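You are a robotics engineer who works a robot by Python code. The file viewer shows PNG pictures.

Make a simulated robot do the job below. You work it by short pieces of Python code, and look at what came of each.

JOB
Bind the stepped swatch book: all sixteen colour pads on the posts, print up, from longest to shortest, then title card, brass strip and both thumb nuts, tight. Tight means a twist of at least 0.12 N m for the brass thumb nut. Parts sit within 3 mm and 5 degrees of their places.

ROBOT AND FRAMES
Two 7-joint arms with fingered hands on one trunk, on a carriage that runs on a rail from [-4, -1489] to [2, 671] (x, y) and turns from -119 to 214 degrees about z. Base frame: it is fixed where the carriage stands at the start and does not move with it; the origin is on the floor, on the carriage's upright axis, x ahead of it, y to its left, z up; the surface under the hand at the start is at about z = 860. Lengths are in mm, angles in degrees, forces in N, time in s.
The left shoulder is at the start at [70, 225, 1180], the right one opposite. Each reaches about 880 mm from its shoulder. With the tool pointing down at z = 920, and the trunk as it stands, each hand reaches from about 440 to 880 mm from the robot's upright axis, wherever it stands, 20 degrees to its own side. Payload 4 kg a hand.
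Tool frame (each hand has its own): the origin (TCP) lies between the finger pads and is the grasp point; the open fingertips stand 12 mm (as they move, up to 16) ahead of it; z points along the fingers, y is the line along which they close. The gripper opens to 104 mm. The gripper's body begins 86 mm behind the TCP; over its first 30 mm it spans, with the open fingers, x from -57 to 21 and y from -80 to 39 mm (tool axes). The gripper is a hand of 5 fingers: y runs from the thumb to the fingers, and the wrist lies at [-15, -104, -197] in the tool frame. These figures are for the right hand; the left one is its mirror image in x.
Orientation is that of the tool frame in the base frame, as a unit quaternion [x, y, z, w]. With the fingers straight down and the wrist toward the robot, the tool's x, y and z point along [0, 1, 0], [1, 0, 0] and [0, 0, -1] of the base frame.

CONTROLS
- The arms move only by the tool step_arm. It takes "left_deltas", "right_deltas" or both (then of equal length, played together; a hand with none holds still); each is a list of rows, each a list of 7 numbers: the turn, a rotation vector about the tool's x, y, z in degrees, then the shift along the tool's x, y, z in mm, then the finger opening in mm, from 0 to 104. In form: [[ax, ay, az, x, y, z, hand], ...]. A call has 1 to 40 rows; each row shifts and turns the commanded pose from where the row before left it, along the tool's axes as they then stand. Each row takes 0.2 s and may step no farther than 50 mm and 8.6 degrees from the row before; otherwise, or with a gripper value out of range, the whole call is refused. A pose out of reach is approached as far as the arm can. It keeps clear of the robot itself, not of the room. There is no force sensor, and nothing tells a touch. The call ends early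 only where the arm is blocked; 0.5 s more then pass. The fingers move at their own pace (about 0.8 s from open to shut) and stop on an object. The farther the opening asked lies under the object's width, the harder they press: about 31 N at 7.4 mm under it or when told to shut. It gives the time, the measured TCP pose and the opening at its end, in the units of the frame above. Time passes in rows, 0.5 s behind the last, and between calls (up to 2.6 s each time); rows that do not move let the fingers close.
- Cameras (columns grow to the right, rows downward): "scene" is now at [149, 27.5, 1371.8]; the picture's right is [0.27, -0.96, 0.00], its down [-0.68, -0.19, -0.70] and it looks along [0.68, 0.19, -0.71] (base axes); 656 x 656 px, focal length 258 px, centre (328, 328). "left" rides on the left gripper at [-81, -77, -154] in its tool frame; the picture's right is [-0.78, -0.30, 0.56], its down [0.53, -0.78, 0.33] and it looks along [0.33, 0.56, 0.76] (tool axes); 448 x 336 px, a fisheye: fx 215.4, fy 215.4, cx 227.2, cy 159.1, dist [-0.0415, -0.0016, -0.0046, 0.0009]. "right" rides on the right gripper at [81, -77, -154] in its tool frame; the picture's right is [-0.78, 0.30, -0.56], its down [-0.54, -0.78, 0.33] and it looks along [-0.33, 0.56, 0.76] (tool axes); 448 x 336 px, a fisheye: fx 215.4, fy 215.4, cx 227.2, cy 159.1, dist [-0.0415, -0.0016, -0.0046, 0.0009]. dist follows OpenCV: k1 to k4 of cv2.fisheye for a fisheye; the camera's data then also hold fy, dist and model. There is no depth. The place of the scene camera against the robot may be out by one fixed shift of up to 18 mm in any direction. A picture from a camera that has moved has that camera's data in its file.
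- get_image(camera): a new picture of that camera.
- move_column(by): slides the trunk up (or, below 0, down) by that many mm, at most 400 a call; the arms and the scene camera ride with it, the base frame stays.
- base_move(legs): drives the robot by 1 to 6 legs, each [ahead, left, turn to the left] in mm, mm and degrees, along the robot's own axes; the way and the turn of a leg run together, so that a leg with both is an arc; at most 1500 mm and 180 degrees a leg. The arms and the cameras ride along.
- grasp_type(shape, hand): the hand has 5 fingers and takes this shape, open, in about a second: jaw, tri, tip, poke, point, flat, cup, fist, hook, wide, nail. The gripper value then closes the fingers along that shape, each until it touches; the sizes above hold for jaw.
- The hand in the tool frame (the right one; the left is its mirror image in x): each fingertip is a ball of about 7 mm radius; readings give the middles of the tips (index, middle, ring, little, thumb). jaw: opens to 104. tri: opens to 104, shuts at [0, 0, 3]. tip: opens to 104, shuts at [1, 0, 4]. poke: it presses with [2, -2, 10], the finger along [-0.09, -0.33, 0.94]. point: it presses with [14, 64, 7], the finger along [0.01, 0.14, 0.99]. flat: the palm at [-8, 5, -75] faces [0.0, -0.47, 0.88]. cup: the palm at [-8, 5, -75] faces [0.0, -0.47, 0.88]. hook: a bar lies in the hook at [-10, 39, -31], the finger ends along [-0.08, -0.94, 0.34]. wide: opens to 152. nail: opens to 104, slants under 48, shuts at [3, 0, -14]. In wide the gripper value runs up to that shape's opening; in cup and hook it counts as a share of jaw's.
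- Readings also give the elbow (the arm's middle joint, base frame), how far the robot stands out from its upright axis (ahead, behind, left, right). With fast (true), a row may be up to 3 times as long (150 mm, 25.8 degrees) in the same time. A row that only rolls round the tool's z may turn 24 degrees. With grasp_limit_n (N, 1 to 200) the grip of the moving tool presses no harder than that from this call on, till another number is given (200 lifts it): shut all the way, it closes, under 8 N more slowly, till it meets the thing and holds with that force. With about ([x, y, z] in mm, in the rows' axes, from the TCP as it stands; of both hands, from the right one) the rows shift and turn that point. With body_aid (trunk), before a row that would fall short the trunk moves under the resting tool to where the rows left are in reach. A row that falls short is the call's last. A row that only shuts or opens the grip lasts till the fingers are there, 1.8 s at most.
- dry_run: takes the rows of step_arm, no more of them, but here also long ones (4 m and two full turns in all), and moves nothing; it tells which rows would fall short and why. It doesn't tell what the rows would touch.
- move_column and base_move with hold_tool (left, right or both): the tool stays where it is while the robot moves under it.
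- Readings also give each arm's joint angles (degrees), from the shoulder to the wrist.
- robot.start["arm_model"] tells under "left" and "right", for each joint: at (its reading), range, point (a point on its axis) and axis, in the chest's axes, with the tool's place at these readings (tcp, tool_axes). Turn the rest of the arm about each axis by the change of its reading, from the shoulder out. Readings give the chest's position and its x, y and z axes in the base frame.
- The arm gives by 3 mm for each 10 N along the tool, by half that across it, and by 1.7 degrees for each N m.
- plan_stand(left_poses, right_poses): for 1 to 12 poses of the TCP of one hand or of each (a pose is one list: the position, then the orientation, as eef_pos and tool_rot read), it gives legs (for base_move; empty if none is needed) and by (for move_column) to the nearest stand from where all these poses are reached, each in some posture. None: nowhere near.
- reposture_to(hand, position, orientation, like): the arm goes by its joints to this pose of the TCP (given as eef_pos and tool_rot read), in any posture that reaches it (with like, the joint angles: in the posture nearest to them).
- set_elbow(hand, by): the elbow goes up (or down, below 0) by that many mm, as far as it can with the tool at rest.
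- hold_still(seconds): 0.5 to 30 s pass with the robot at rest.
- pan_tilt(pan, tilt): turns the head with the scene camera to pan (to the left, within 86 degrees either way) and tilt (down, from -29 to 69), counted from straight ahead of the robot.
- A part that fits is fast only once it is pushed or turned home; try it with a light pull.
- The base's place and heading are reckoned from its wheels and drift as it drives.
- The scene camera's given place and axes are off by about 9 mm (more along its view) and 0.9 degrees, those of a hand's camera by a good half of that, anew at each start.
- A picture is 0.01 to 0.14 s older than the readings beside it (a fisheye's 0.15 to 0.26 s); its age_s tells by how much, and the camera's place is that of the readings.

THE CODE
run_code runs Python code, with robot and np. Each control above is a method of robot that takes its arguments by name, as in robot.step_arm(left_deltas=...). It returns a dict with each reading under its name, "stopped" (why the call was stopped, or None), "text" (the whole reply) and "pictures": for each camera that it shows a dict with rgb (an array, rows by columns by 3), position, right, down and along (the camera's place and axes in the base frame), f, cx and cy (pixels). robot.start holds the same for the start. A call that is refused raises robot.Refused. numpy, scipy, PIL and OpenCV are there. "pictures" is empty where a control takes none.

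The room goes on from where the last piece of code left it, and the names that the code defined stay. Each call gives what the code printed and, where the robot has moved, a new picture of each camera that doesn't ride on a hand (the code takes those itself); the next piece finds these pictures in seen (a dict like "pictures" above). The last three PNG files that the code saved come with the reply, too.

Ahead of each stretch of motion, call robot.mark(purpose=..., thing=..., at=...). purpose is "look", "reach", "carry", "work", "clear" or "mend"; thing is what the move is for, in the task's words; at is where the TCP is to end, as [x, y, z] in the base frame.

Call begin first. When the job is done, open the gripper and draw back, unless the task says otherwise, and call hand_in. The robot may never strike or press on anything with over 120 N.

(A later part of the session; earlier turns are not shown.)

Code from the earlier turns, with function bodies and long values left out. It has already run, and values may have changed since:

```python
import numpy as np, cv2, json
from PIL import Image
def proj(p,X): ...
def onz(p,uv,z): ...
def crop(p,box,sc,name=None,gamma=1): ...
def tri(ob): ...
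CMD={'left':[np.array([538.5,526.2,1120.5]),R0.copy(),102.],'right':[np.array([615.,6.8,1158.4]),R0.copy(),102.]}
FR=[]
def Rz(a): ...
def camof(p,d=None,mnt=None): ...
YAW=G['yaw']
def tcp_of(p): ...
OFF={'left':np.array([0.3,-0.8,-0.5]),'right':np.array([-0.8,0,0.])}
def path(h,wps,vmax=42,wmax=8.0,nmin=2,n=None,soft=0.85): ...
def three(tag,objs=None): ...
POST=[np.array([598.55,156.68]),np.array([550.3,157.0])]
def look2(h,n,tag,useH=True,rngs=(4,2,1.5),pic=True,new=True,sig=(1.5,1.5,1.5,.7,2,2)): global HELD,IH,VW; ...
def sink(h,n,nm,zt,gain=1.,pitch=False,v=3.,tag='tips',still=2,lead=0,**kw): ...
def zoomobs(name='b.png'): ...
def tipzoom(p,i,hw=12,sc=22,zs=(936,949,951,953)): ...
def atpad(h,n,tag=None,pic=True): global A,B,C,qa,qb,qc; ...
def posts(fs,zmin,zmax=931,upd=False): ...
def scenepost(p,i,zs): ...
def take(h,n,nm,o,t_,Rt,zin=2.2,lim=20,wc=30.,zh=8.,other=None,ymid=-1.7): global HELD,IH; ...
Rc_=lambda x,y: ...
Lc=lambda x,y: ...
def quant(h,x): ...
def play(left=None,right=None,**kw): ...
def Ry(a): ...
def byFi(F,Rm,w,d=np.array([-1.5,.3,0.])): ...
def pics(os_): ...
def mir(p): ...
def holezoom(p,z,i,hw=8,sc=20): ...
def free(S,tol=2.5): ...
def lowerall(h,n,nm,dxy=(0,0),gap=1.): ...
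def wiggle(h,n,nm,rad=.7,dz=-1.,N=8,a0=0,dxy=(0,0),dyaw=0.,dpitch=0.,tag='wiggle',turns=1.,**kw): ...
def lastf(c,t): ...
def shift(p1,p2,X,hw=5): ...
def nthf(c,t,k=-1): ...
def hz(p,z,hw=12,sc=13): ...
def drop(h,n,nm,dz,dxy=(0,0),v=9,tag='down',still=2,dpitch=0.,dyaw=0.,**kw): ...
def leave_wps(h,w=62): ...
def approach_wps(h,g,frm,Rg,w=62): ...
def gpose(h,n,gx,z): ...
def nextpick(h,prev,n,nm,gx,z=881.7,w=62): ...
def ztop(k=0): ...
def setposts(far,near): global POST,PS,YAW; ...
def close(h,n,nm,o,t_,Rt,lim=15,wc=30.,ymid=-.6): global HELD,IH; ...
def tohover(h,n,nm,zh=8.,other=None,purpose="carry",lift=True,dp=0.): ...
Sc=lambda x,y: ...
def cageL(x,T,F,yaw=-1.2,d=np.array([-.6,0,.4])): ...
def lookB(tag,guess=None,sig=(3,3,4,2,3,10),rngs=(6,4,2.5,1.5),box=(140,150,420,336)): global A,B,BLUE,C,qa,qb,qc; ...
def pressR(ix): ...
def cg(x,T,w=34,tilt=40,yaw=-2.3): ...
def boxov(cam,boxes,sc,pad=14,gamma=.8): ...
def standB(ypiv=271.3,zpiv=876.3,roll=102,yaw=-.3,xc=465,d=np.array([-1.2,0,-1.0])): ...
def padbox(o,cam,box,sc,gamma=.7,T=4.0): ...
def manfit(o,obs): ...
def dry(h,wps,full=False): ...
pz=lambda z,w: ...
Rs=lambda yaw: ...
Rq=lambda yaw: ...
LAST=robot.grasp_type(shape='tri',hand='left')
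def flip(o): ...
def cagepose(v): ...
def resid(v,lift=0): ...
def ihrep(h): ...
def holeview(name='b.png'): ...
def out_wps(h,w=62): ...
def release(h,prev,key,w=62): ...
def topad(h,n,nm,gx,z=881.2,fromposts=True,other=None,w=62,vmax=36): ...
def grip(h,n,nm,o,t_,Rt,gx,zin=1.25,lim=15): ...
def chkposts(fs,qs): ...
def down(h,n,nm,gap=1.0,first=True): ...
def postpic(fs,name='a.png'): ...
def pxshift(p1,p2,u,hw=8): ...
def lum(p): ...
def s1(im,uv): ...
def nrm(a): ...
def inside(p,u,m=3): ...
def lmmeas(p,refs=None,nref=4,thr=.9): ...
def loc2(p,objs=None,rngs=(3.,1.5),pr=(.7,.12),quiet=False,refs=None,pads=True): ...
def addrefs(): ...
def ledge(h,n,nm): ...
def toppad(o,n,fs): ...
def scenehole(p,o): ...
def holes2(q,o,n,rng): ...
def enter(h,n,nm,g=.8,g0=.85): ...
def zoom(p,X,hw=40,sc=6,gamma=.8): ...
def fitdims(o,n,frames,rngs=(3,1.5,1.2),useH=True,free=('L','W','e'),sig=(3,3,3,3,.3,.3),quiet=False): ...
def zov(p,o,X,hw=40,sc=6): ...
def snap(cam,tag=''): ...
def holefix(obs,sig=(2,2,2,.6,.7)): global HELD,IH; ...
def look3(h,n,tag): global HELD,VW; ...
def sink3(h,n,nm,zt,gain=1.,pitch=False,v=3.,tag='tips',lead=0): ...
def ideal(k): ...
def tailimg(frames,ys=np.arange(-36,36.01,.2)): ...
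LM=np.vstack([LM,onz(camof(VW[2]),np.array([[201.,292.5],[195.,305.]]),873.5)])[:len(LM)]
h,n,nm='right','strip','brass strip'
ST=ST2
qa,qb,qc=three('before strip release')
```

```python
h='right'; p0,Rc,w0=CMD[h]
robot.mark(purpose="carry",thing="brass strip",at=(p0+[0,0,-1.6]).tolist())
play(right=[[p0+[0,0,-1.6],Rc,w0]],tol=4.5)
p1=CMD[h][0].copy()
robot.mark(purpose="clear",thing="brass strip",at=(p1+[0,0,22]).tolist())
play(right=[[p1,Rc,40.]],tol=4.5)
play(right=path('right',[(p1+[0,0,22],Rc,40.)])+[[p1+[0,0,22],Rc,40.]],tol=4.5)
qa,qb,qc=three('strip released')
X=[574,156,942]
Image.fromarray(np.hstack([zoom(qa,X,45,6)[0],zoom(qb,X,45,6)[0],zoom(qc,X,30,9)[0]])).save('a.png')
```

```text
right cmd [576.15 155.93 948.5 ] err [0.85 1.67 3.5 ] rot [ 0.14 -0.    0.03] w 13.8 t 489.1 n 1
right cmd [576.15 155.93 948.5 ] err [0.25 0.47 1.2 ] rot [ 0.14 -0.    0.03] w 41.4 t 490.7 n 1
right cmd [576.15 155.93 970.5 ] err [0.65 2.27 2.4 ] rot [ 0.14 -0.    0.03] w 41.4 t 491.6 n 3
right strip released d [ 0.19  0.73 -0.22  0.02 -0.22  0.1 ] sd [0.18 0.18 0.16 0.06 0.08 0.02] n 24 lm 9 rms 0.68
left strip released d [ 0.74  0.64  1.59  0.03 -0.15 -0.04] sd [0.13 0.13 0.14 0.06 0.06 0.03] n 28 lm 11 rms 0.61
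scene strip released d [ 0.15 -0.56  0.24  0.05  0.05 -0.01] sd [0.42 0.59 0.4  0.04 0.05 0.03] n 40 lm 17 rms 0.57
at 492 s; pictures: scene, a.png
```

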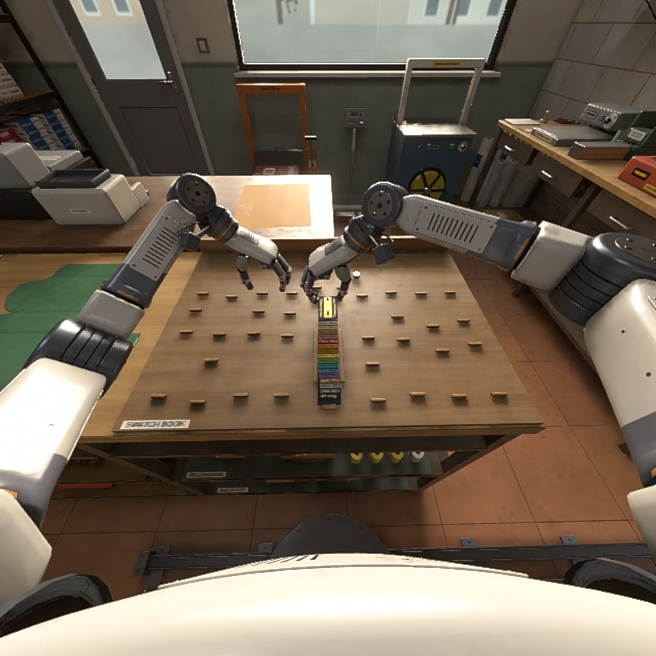

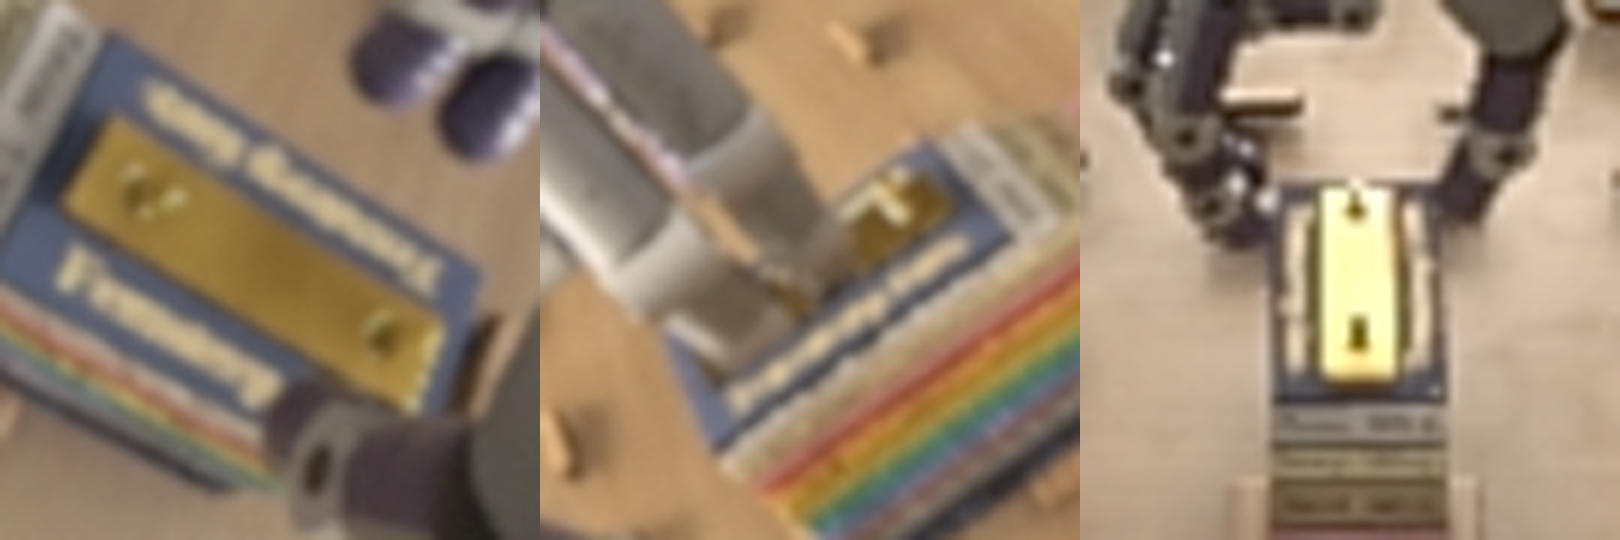

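```python
print(ST)
def draw(p,curves,X,hw=40,sc=8,gamma=.8,cols=None):
    q=camof(p); im,(x0,y0)=zoom(p,X,hw,sc,gamma); im=im.copy()
    for i,c in enumerate(curves):
        u=(proj(q,np.array(c,float))-[x0,y0]+.5)*sc-.5
        col=(cols[i] if cols else (0,255,0))
        if len(u)==1: cv2.circle(im,tuple(np.round(u[0]).astype(int)),2,col,-1)
        else: cv2.polylines(im,[np.round(u*16).astype(np.int32)],False,col,1,cv2.LINE_AA,4)
    return im
def circ(c,r,n=40): 
    t=np.linspace(0,2*np.pi,n); return np.c_[c[0]+r*np.cos(t),c[1]+r*np.sin(t),np.full(n,c[2])]
def rect(c,L,W,yaw,z):
    P=np.array([[1,1],[1,-1],[-1,-1],[-1,1],[1,1]])*[L/2,W/2]; P=np.concatenate([np.linspace(a,b,8) for a,b in zip(P,P[1:])])
    return np.c_[P,np.zeros(len(P))]@Rz(yaw).T+[c[0],c[1],z]
print(PS,POST)
c=np.mean(POST,0)
cur=[rect(c,68,18,YAW,941.4)]+[circ([*P_[:2],z],2) for P_ in POST for z in(941.4,952)]
Image.fromarray(np.hstack([draw(qa,cur,X,45,7),draw(qb,cur,X,45,7),draw(qc,cur,X,21,15)])).save('a.png')
print([(p['cam'],p['tag']) for p in FR[-40:]])
```

```text
{'p': array([718.6 , 119.8 , 879.11,  -0.54,   0.03,   0.01]), 'L': np.float64(68.43918082345135), 'W': 17.6, 'e': np.float64(9.86192689464572), 't': 3.0}
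[array([597.4, 155.8]), array([549.3 , 156.55])] [array([598.2, 155.8]), array([550.1 , 156.55])]
[('scene', 'tips'), ('left', 'down'), ('right', 'down'), ('scene', 'down'), ('right', 'at title'), ('left', 'at title'), ('scene', 'at title'), ('left', 'trim'), ('left', 'hover'), ('right', 'hover'), ('scene', 'hover'), ('left', 'tips'), ('right', 'tips'), ('scene', 'tips'), ('left', 'tips'), ('right', 'tips'), ('scene', 'tips'), ('left', 'down'), ('right', 'down'), ('scene', 'down'), ('right', 'at strip'), ('left', 'at strip'), ('scene', 'at strip'), ('right', 'trim'), ('right', 'closed'), ('right', 'hover'), ('left', 'hover'), ('scene', 'hover'), ('right', 'tips'), ('left', 'tips'), ('scene', 'tips'), ('right', 'down'), ('left', 'down'), ('scene', 'down'), ('right', 'before strip release'), ('left', 'before strip release'), ('scene', 'before strip release'), ('right', 'strip released'), ('left', 'strip released'), ('scene', 'strip released')]
at 492 s; pictures: a.png
```

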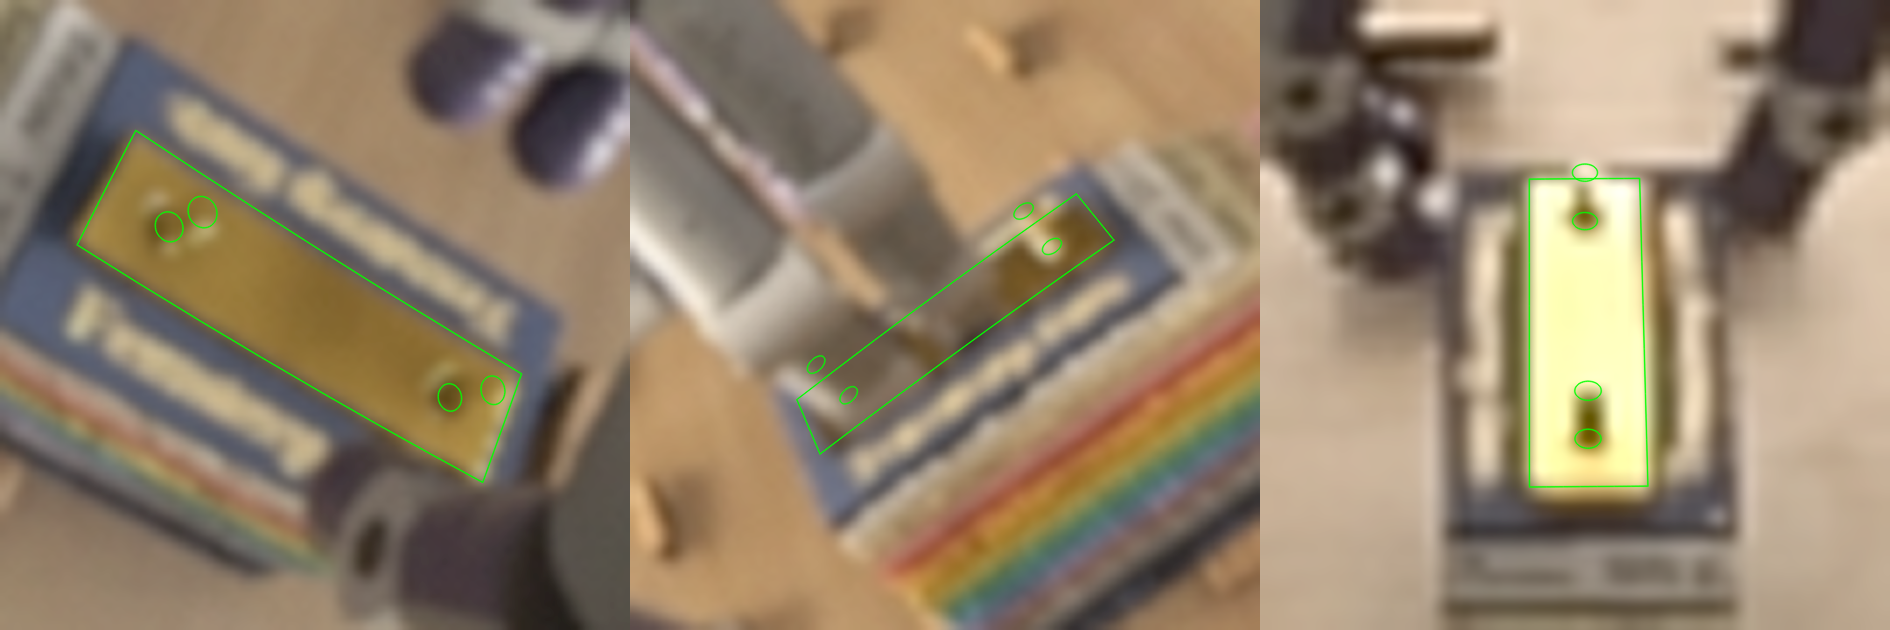

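```python
N0=[np.array([771,65,876.]),np.array([795,271,876.])]
for k,Xn in enumerate(N0):
    L=[]
    for i,p in enumerate(FR):
        if p['tag']=='P0' or 'd' not in p: continue
        q=camof(p); v=(Xn-q['position']); 
        if v@q['along']<20: continue
        u=proj(q,Xn); H_,W_=p['rgb'].shape[:2]
        if 12<u[0]<W_-12 and 12<u[1]<H_-12 and p['cam']!='scene': L.append((np.linalg.norm(v),i,p['cam'],p['tag']))
    L.sort(); print(k,[(round(a),b,c,d) for a,b,c,d in L[:24]])
    ims=[zoom(FR[i],Xn,20,6)[0] for _,i,_,_ in L[:24]]
    while len(ims)%8: ims.append(np.zeros_like(ims[0]))
    Image.fromarray(np.vstack([np.hstack(ims[j:j+8]) for j in range(0,len(ims),8)])).save('ab'[k]+'.png')
```

```text
0 [(218, 641, 'right', 'closed'), (218, 640, 'right', 'trim'), (218, 637, 'right', 'at strip'), (281, 179, 'right', 'dragged'), (293, 622, 'left', 'at title'), (293, 624, 'left', 'trim'), (302, 524, 'right', 'at red'), (307, 137, 'right', 'at tan3'), (309, 116, 'right', 'recline'), (309, 119, 'right', 'recline2'), (310, 122, 'right', 'recline3'), (312, 43, 'right', 'at tan'), (312, 85, 'right', 'at tan2'), (312, 88, 'right', 'grip tan'), (320, 185, 'right', 'at purple2'), (320, 182, 'right', 'pressed2'), (326, 176, 'right', 'pressed'), (329, 113, 'right', 'stand1'), (336, 134, 'right', 'onrests'), (338, 131, 'right', 'edgegrip2'), (340, 128, 'right', 'edgegrip'), (341, 302, 'right', 'bb15'), (341, 318, 'right', 'bb21'), (341, 296, 'right', 'bb13')]
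1 [(240, 622, 'left', 'at title'), (241, 624, 'left', 'trim'), (275, 568, 'left', 'at sand'), (297, 586, 'left', 'at cream'), (321, 641, 'right', 'closed'), (321, 640, 'right', 'trim'), (322, 637, 'right', 'at strip'), (327, 269, 'right', 'bb4'), (327, 275, 'right', 'bb6'), (327, 278, 'right', 'bb7'), (327, 272, 'right', 'bb5'), (329, 266, 'right', 'bb3'), (341, 284, 'right', 'bb9'), (341, 287, 'right', 'bb10'), (342, 281, 'right', 'bb8'), (361, 646, 'left', 'tips'), (361, 649, 'left', 'down'), (361, 652, 'left', 'before strip release'), (361, 643, 'left', 'hover'), (361, 354, 'left', 'at blue'), (361, 638, 'left', 'at strip'), (361, 655, 'left', 'strip released'), (362, 403, 'left', 'ledge'), (362, 463, 'left', 'at gold')]
at 492 s; pictures: a.png, b.png
```

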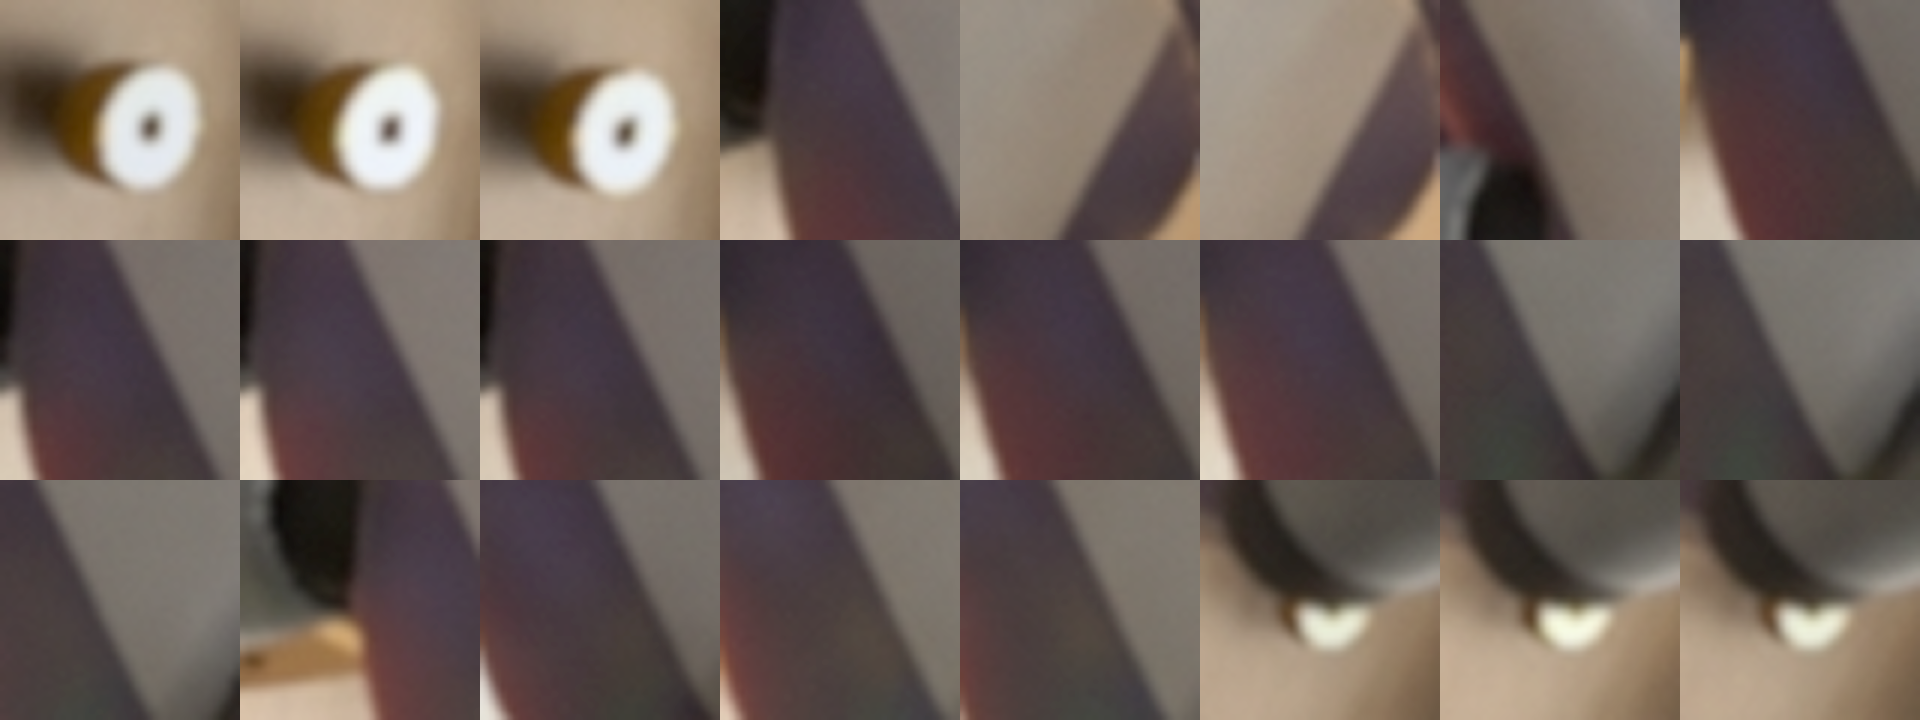

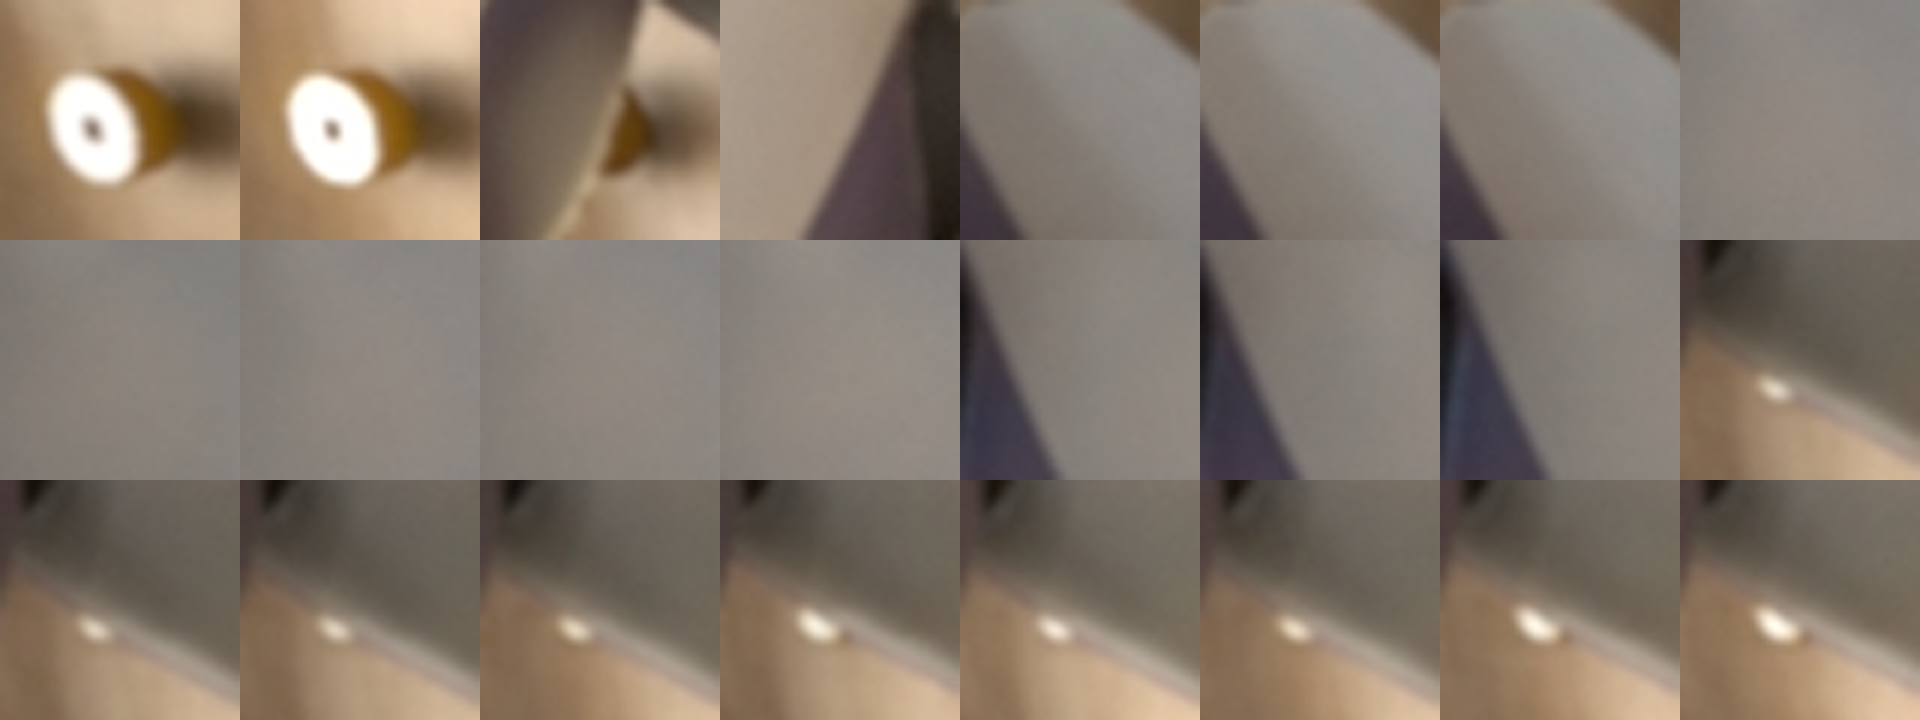

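```python
def topface(p,X,hw=16,dbg=False):
    q=camof(p); u=np.round(proj(q,np.array(X,float))).astype(int); sc=6
    x0,y0=u[0]-hw,u[1]-hw
    a=crop(p,(x0,y0,x0+2*hw,y0+2*hw),sc).astype(np.float32)
    b=a[...,2]; lo=np.median(b); hi=np.percentile(b,99.5); m=(b>(lo+hi)/2).astype(np.uint8)
    cs,_=cv2.findContours(m,cv2.RETR_EXTERNAL,cv2.CHAIN_APPROX_NONE); c=max(cs,key=cv2.contourArea)
    pts=(c[:,0,:]+.5)/sc-.5+[x0,y0]
    el=cv2.fitEllipse(pts.astype(np.float32))
    return np.array(el[0]),pts,el
idx=lambda cam,tag,k=-1:[i for i,p in enumerate(FR) if p['cam']==cam and p['tag']==tag][k]
obs0=[FR[637],FR[640],FR[idx('right','strip released')],FR[idx('right','before strip release')],FR[idx('scene','strip released')]]
o=[]
for p in obs0:
    c,pts,el=topface(p,[771,65,883],hw=16 if p['cam']!='scene' else 9); o.append((camof(p),c)); W3=onz(camof(p),pts,883.); print(p['cam'],p['tag'],c,W3.mean(0),np.linalg.norm(W3-W3.mean(0),axis=1).mean())
print(tri(o))
# scene frames in which nut 2 is free
sc_=[i for i,p in enumerate(FR) if p['cam']=='scene' and 'd' in p][-40:]
ims=[zoom(FR[i],[795,271,880],10,9)[0] for i in sc_]
Image.fromarray(np.vstack([np.hstack(ims[j:j+10]) for j in range(0,40,10)])).save('a.png'); print(sc_)
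ims=[zoom(FR[i],[771,65,876],20,14,.7)[0] for i in(637,640)]+[zoom(FR[i],[795,271,876],20,14,.7)[0] for i in(622,)]
Image.fromarray(np.hstack(ims)).save('b.png')
```

```text
right at strip [265.9  286.74] [770.54  64.22 883.  ] 10.07467310481783
right trim [265.57 288.07] [770.47  64.28 883.  ] 10.060798954439104
right strip released [266.64 315.33] [771.75  63.93 883.  ] 10.27187694161771
right before strip release [276.33 317.33] [772.04  63.81 883.  ] 10.15681149702802
scene strip released [356.06 273.27] [770.69  63.95 883.  ] 11.215227992384394
(array([768.35,  64.13, 885.2 ]), [array([ 0.3, -0.1]), array([0.3, 0.1]), array([-0.3, -0. ]), array([-0.3, -0.1]), array([ 0.1, -0.1])])
[535, 538, 541, 544, 547, 551, 554, 557, 560, 563, 566, 569, 572, 575, 578, 581, 584, 587, 590, 593, 596, 599, 602, 605, 608, 611, 614, 617, 620, 623, 627, 630, 633, 636, 639, 644, 647, 650, 653, 656]
at 492 s; pictures: a.png, b.png
```

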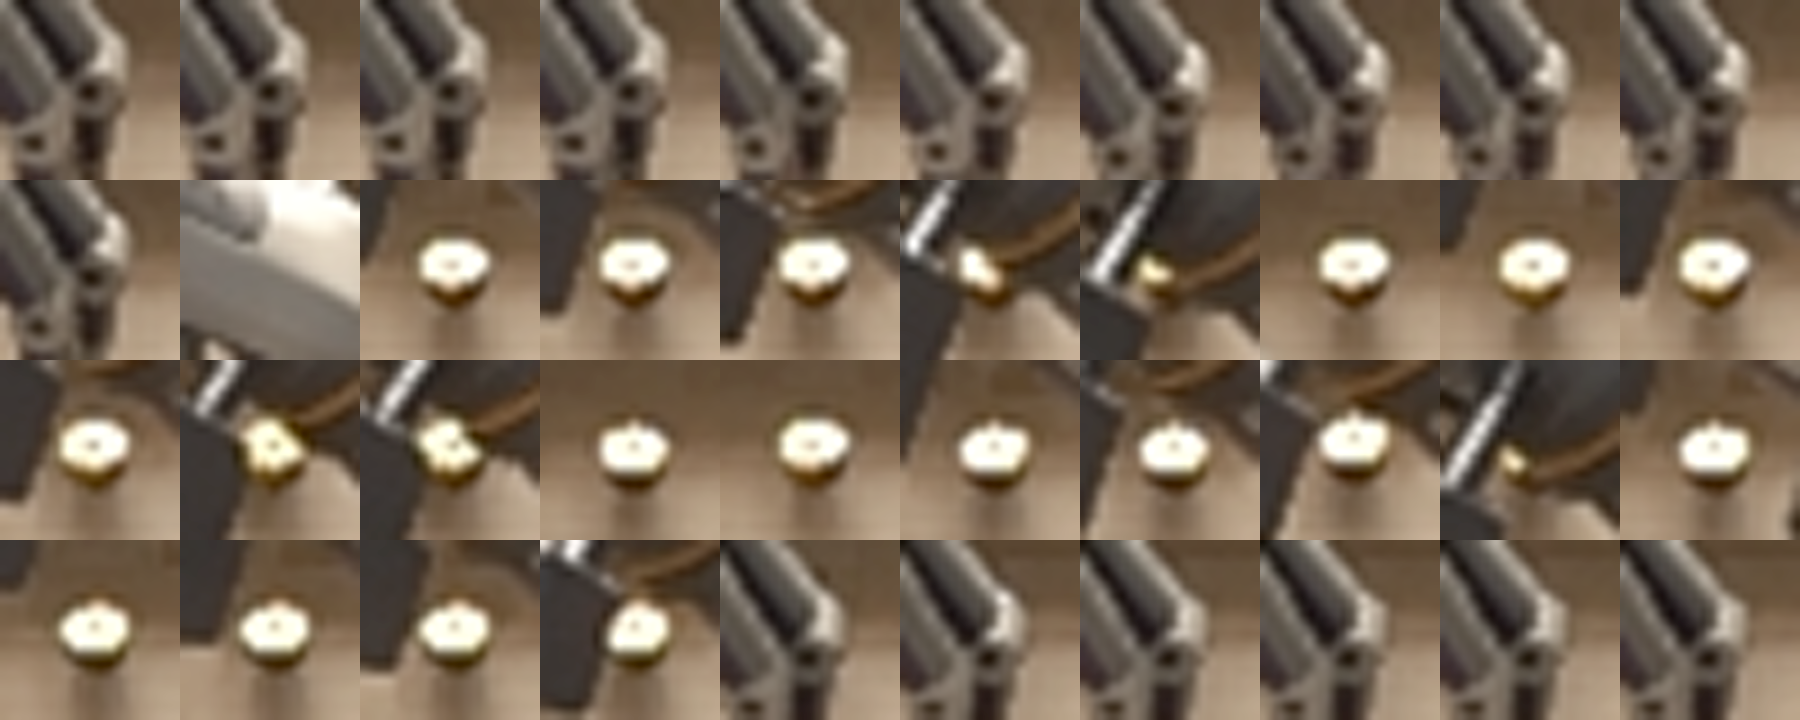

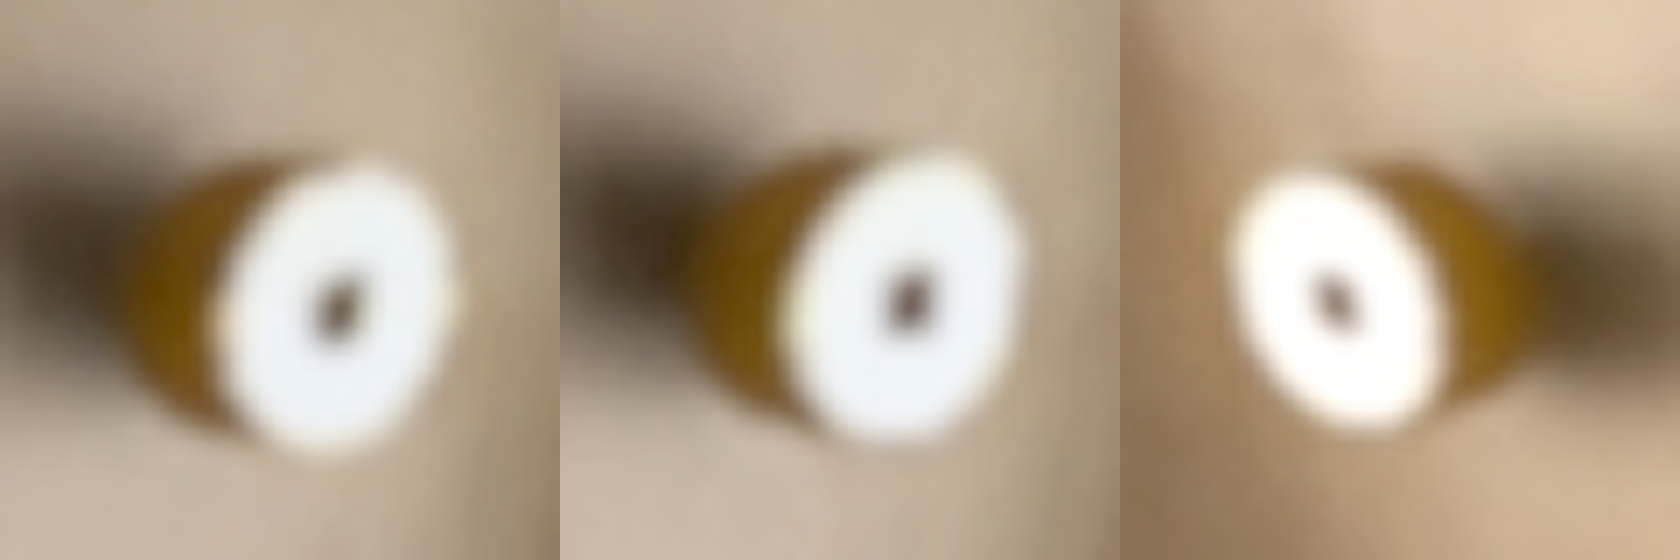

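```python
o=[]
for i in (622,624,572,575,578,602,605,608,611,617,620,623,627,630):
    p=FR[i]
    try:
        c,pts,el=topface(p,[795,271,883],hw=16 if p['cam']!='scene' else 6)
    except Exception as e: print(e); continue
    W3=onz(camof(p),pts,884.); print(i,p['cam'],p['tag'],c,W3.mean(0),np.linalg.norm(W3-W3.mean(0),axis=1).mean())
    if i in(622,624,572,575,602,605,623,627): o.append((camof(p),c))
print(tri(o))
ims=[]
for i,Xn in((637,[771,65,883]),(640,[771,65,883]),(622,[795,271,883])):
    p=FR[i]; c,pts,el=topface(p,Xn); C=onz(camof(p),c,884.)
    cur=[circ(C,10),circ(C-[0,0,8],10),circ(C-[0,0,16],10),circ(C-[0,0,16],5),circ(C,2)]
    ims.append(draw(p,cur,C-[0,0,8],22,14,.7,cols=[(0,255,0),(0,255,255),(255,0,0),(255,0,255),(0,0,255)]))
Image.fromarray(np.hstack(ims)).save('b.png')
```

```text
622 left at title [174.02 311.07] [794.24 271.01 884.  ] 10.324522734959828
624 left trim [174.99 311.26] [794.35 271.46 884.  ] 10.72485578789461
572 scene hover [287.92 267.66] [794.86 271.17 884.  ] 10.904880338791793
575 scene tips [287.94 267.64] [795.01 271.14 884.  ] 10.86231196025518
578 scene tips [287.94 267.62] [795.1  271.27 884.  ] 11.064628591547063
602 scene past [287.21 267.9 ] [794.43 273.25 884.  ] 10.164951542682788
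605 scene at white [287.83 267.41] [794.84 271.15 884.  ] 10.853017917045632
608 scene at white [287.9  267.68] [795.25 271.23 884.  ] 11.02575708491493
611 scene hover [287.91 267.41] [794.94 270.96 884.  ] 10.872149642303857
617 scene tips [287.91 267.4 ] [795.24 271.04 884.  ] 10.93696179825209
620 scene down [282.76 263.95] [812.61 288.15 884.  ] 8.272729037499964
623 scene at title [287.96 267.43] [794.9  270.98 884.  ] 11.01419489375649
627 scene hover [288.06 268.36] [794.77 270.66 884.  ] 10.957178625349679
630 scene tips [288.07 268.35] [794.82 270.65 884.  ] 10.939614572477105
(array([790.01, 270.66, 887.53]), [array([-0.1,  0.1]), array([-0.1, -0.3]), array([-0.1,  0. ]), array([-0.1,  0.1]), array([ 0.7, -0. ]), array([-0.1,  0. ]), array([-0.1,  0. ]), array([-0.2, -0. ])])
at 492 s; pictures: b.png
```

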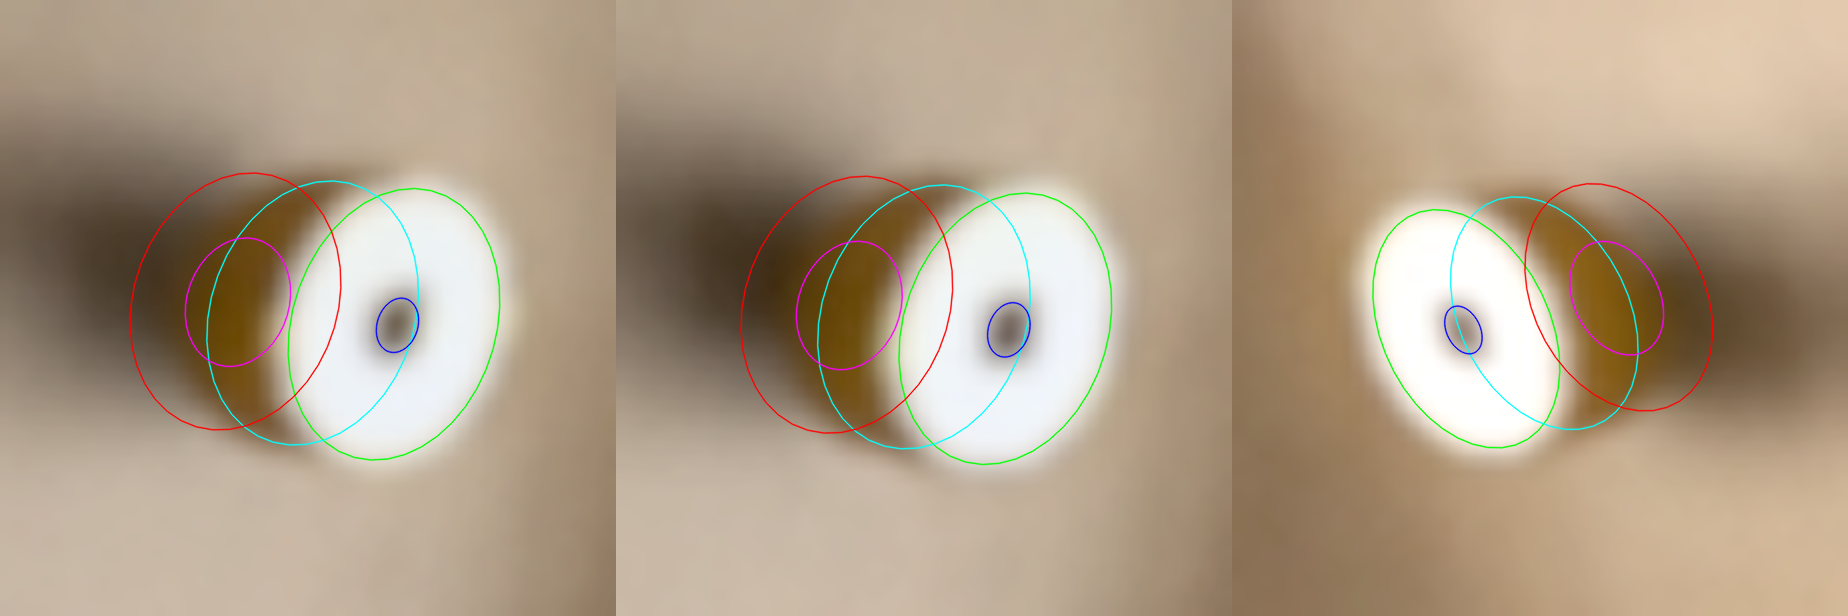

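```python
p=FR[623]; q=camof(p)
im=crop(p,(250,225,390,295),10).copy()
for x in (820,840,860,880):
    u=(proj(q,np.array([[x,y,868] for y in np.linspace(20,330,5)]))-[250,225]+.5)*10
    cv2.polylines(im,[u.astype(np.int32)],False,(0,255,0),1); cv2.putText(im,str(x),tuple(u[-1].astype(int)),0,.5,(0,255,0))
Image.fromarray(im).save('a.png')
ims=[]
for i in (622,637):
    p=FR[i]; q=camof(p); im=crop(p,(0,136,448,336),2,gamma=.8).copy()
    for x,z,col in ((840,868,(0,255,0)),(860,868,(0,255,255)),(860,920,(255,0,0))):
        u=(proj(q,np.array([[x,y,z] for y in np.linspace(0,400,25)]))-[0,136]+.5)*2
        cv2.polylines(im,[u.astype(np.int32)],False,col,1)
    ims.append(im)
Image.fromarray(np.hstack(ims)).save('b.png')
def Rpsi(a): 
    a=np.radians(a); return np.array([[-np.sin(a),np.cos(a),0],[np.cos(a),np.sin(a),0],[0,0,-1.]])
print(Rpsi(90).round(2),Rpsi(-90).round(2))
print(dry('right',[([680,110,975],Rpsi(60),36),([769,64,925],Rpsi(30),36),([769,64,883],Rpsi(30),36)],True))
print(dry('left',[([700,290,965],Rpsi(-50),36),([791,271,925],Rpsi(-20),36),([791,271,883],Rpsi(-20),36)],True))
```

```text
[[-1.  0.  0.]
 [ 0.  1.  0.]
 [ 0.  0. -1.]] [[ 1.  0.  0.]
 [ 0. -1.  0.]
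 [ 0.  0. -1.]]
every row is in reach
right fingertips at the last pose, as now bent (base frame): [[788.0, 86.0, 881.0], [797.0, 71.0, 881.0], [775.0, 40.0, 941.0], [780.0, 30.0, 947.0], [745.0, 51.0, 882.0]]
every row is in reach
left fingertips at the last pose, as now bent (base frame): [[824.0, 250.0, 879.0], [830.0, 266.0, 879.0], [793.0, 297.0, 939.0], [796.0, 307.0, 945.0], [754.0, 284.0, 880.0]]
at 492 s; pictures: scene, a.png, b.png
```

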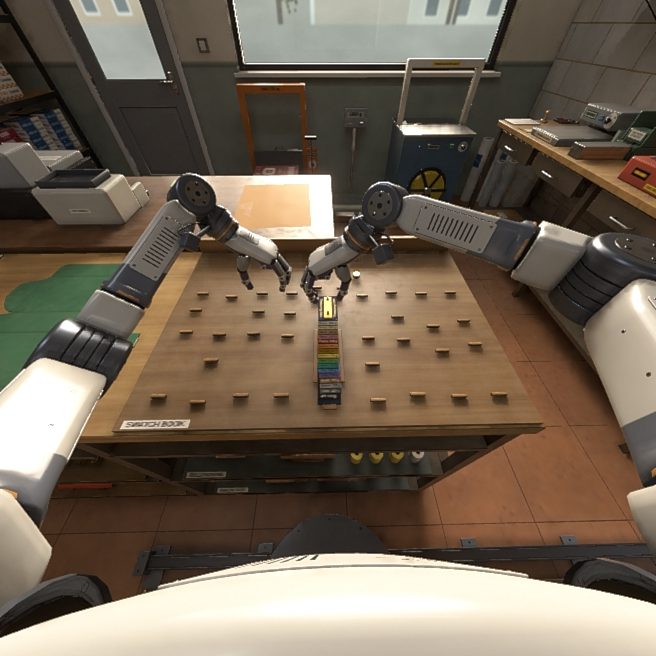

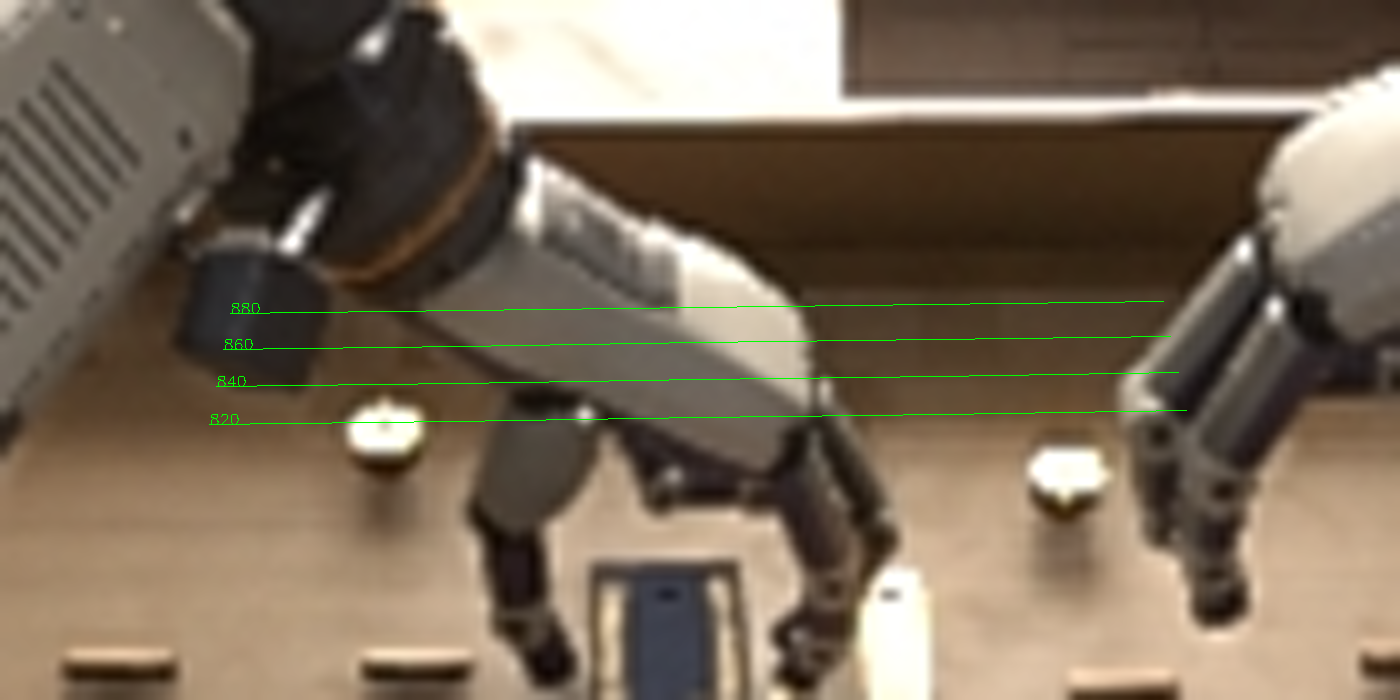

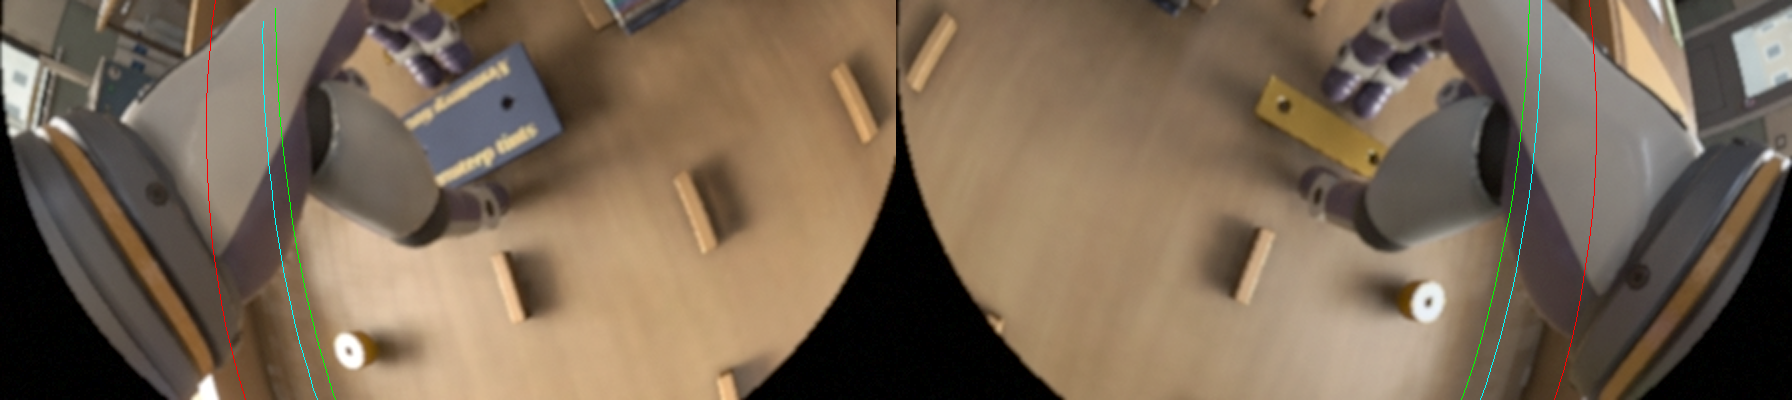

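```python
h='right'; NUT={'right':np.array([768.6,64.1,885.]),'left':np.array([791.5,270.8,886.])}
Rn=Rpsi(32)
tgt=NUT[h]-Rn@[0.3,1.2,0]-OFF[h]*[1,1,0]; tgt[2]=903
robot.mark(purpose="reach",thing="thumb nut",at=[tgt[0],tgt[1],883])
P=path(h,[([680,108,968],Rpsi(60),40),(tgt+[-8,4,25],Rn,36),(tgt,Rn,36)],vmax=36)
play(right=P+[P[-1]]*2,tol=4.5)
qa,qb,qc=three('at nut1')
print(tcp_of(qa)[0]-CMD[h][0])
Image.fromarray(crop(qa,(0,0,448,336),2)).save('a.png')
Image.fromarray(np.hstack([zoom(qa,NUT[h],36,9)[0],zoom(qb,NUT[h],36,9)[0],zoom(qc,NUT[h],36,9)[0]])).save('b.png')
```

```text
right cmd [769.54  62.91 903.  ] err [ 0.86 -0.01  1.9 ] rot [ 0.    0.   -0.15] w 35.1 t 494.9 n 16
right at nut1 d [0. 0. 0. 0. 0. 0.] sd [1.  1.  1.  0.2 0.2 0.2] n 6 lm 0 rms 0.0
left at nut1 d [ 0.93  0.35  1.75  0.11 -0.09 -0.02] sd [0.13 0.12 0.14 0.06 0.06 0.02] n 28 lm 11 rms 0.58
scene at nut1 d [-0.25  0.18 -0.03  0.   -0.01 -0.05] sd [0.31 0.46 0.3  0.03 0.04 0.02] n 64 lm 29 rms 0.54
[0.34 0.58 2.32]
at 495 s; pictures: scene, a.png, b.png
```

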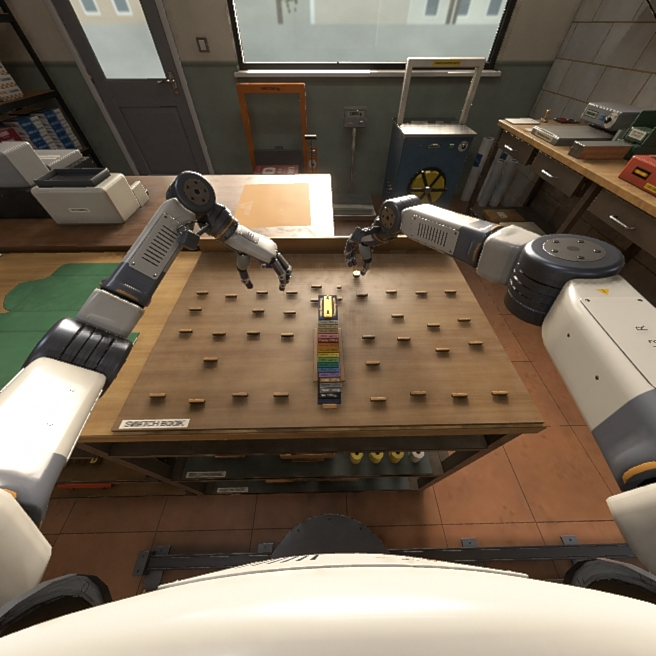

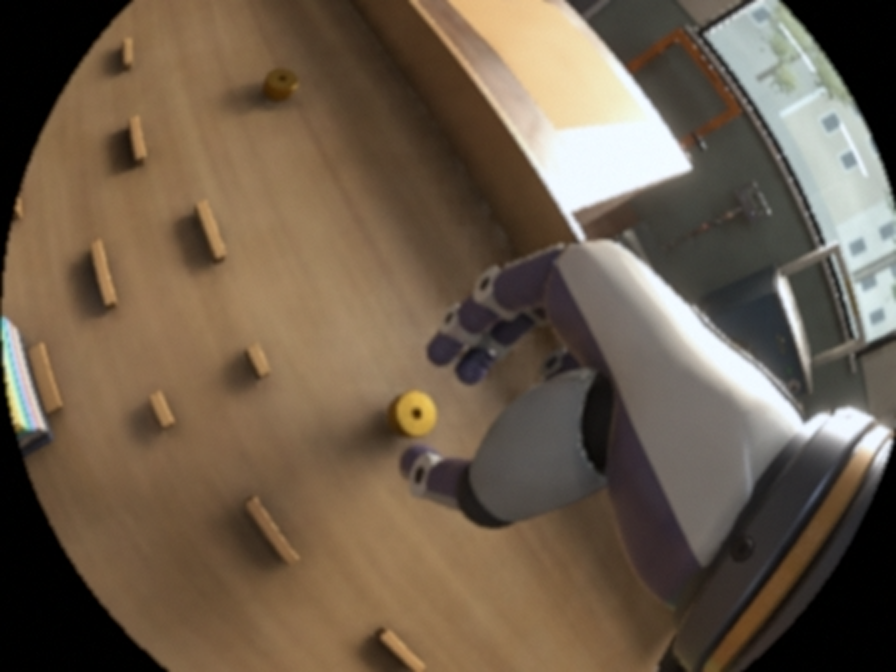

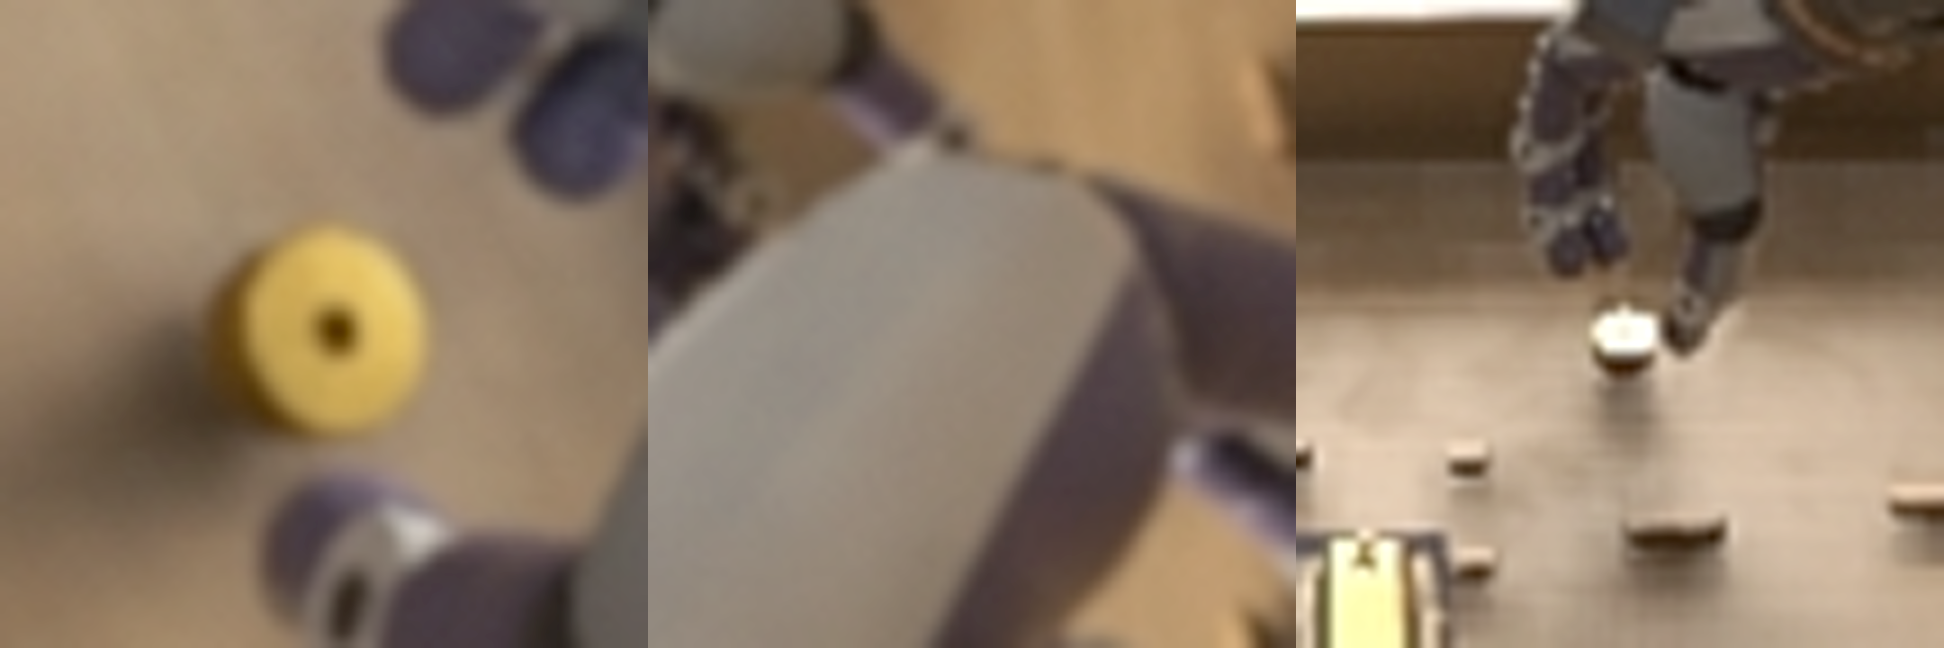

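```python
print({k:np.round(v,1).tolist() for k,v in (LM.items() if isinstance(LM,dict) else enumerate(LM)) if v[0]>640})
q=camof(qa); im=crop(qa,(0,0,260,336),4).copy()
for k,v in (LM.items() if isinstance(LM,dict) else enumerate(LM)):
    if (v-q['position'])@q['along']>10:
        u=(proj(q,v)+.5)*4-.5; cv2.drawMarker(im,tuple(np.round(u).astype(int).tolist()),(0,255,0),cv2.MARKER_CROSS,9,1); cv2.putText(im,str(k),tuple(np.round(u+8).astype(int).tolist()),0,.5,(0,255,0))
Image.fromarray(im).save('a.png')
Image.fromarray(zoom(qa,NUT['left']-[0,0,8],18,20,.6)[0]).save('b.png')
```

```text
{0: [687.8, 425.3, 873.5], 1: [684.1, 56.3, 873.5], 2: [688.4, -115.0, 873.5], 3: [690.6, -199.9, 873.5], 21: [688.8, -29.3, 873.5], 25: [693.8, 254.9, 873.5], 27: [696.6, 340.2, 873.5]}
at 495 s; pictures: a.png, b.png
```

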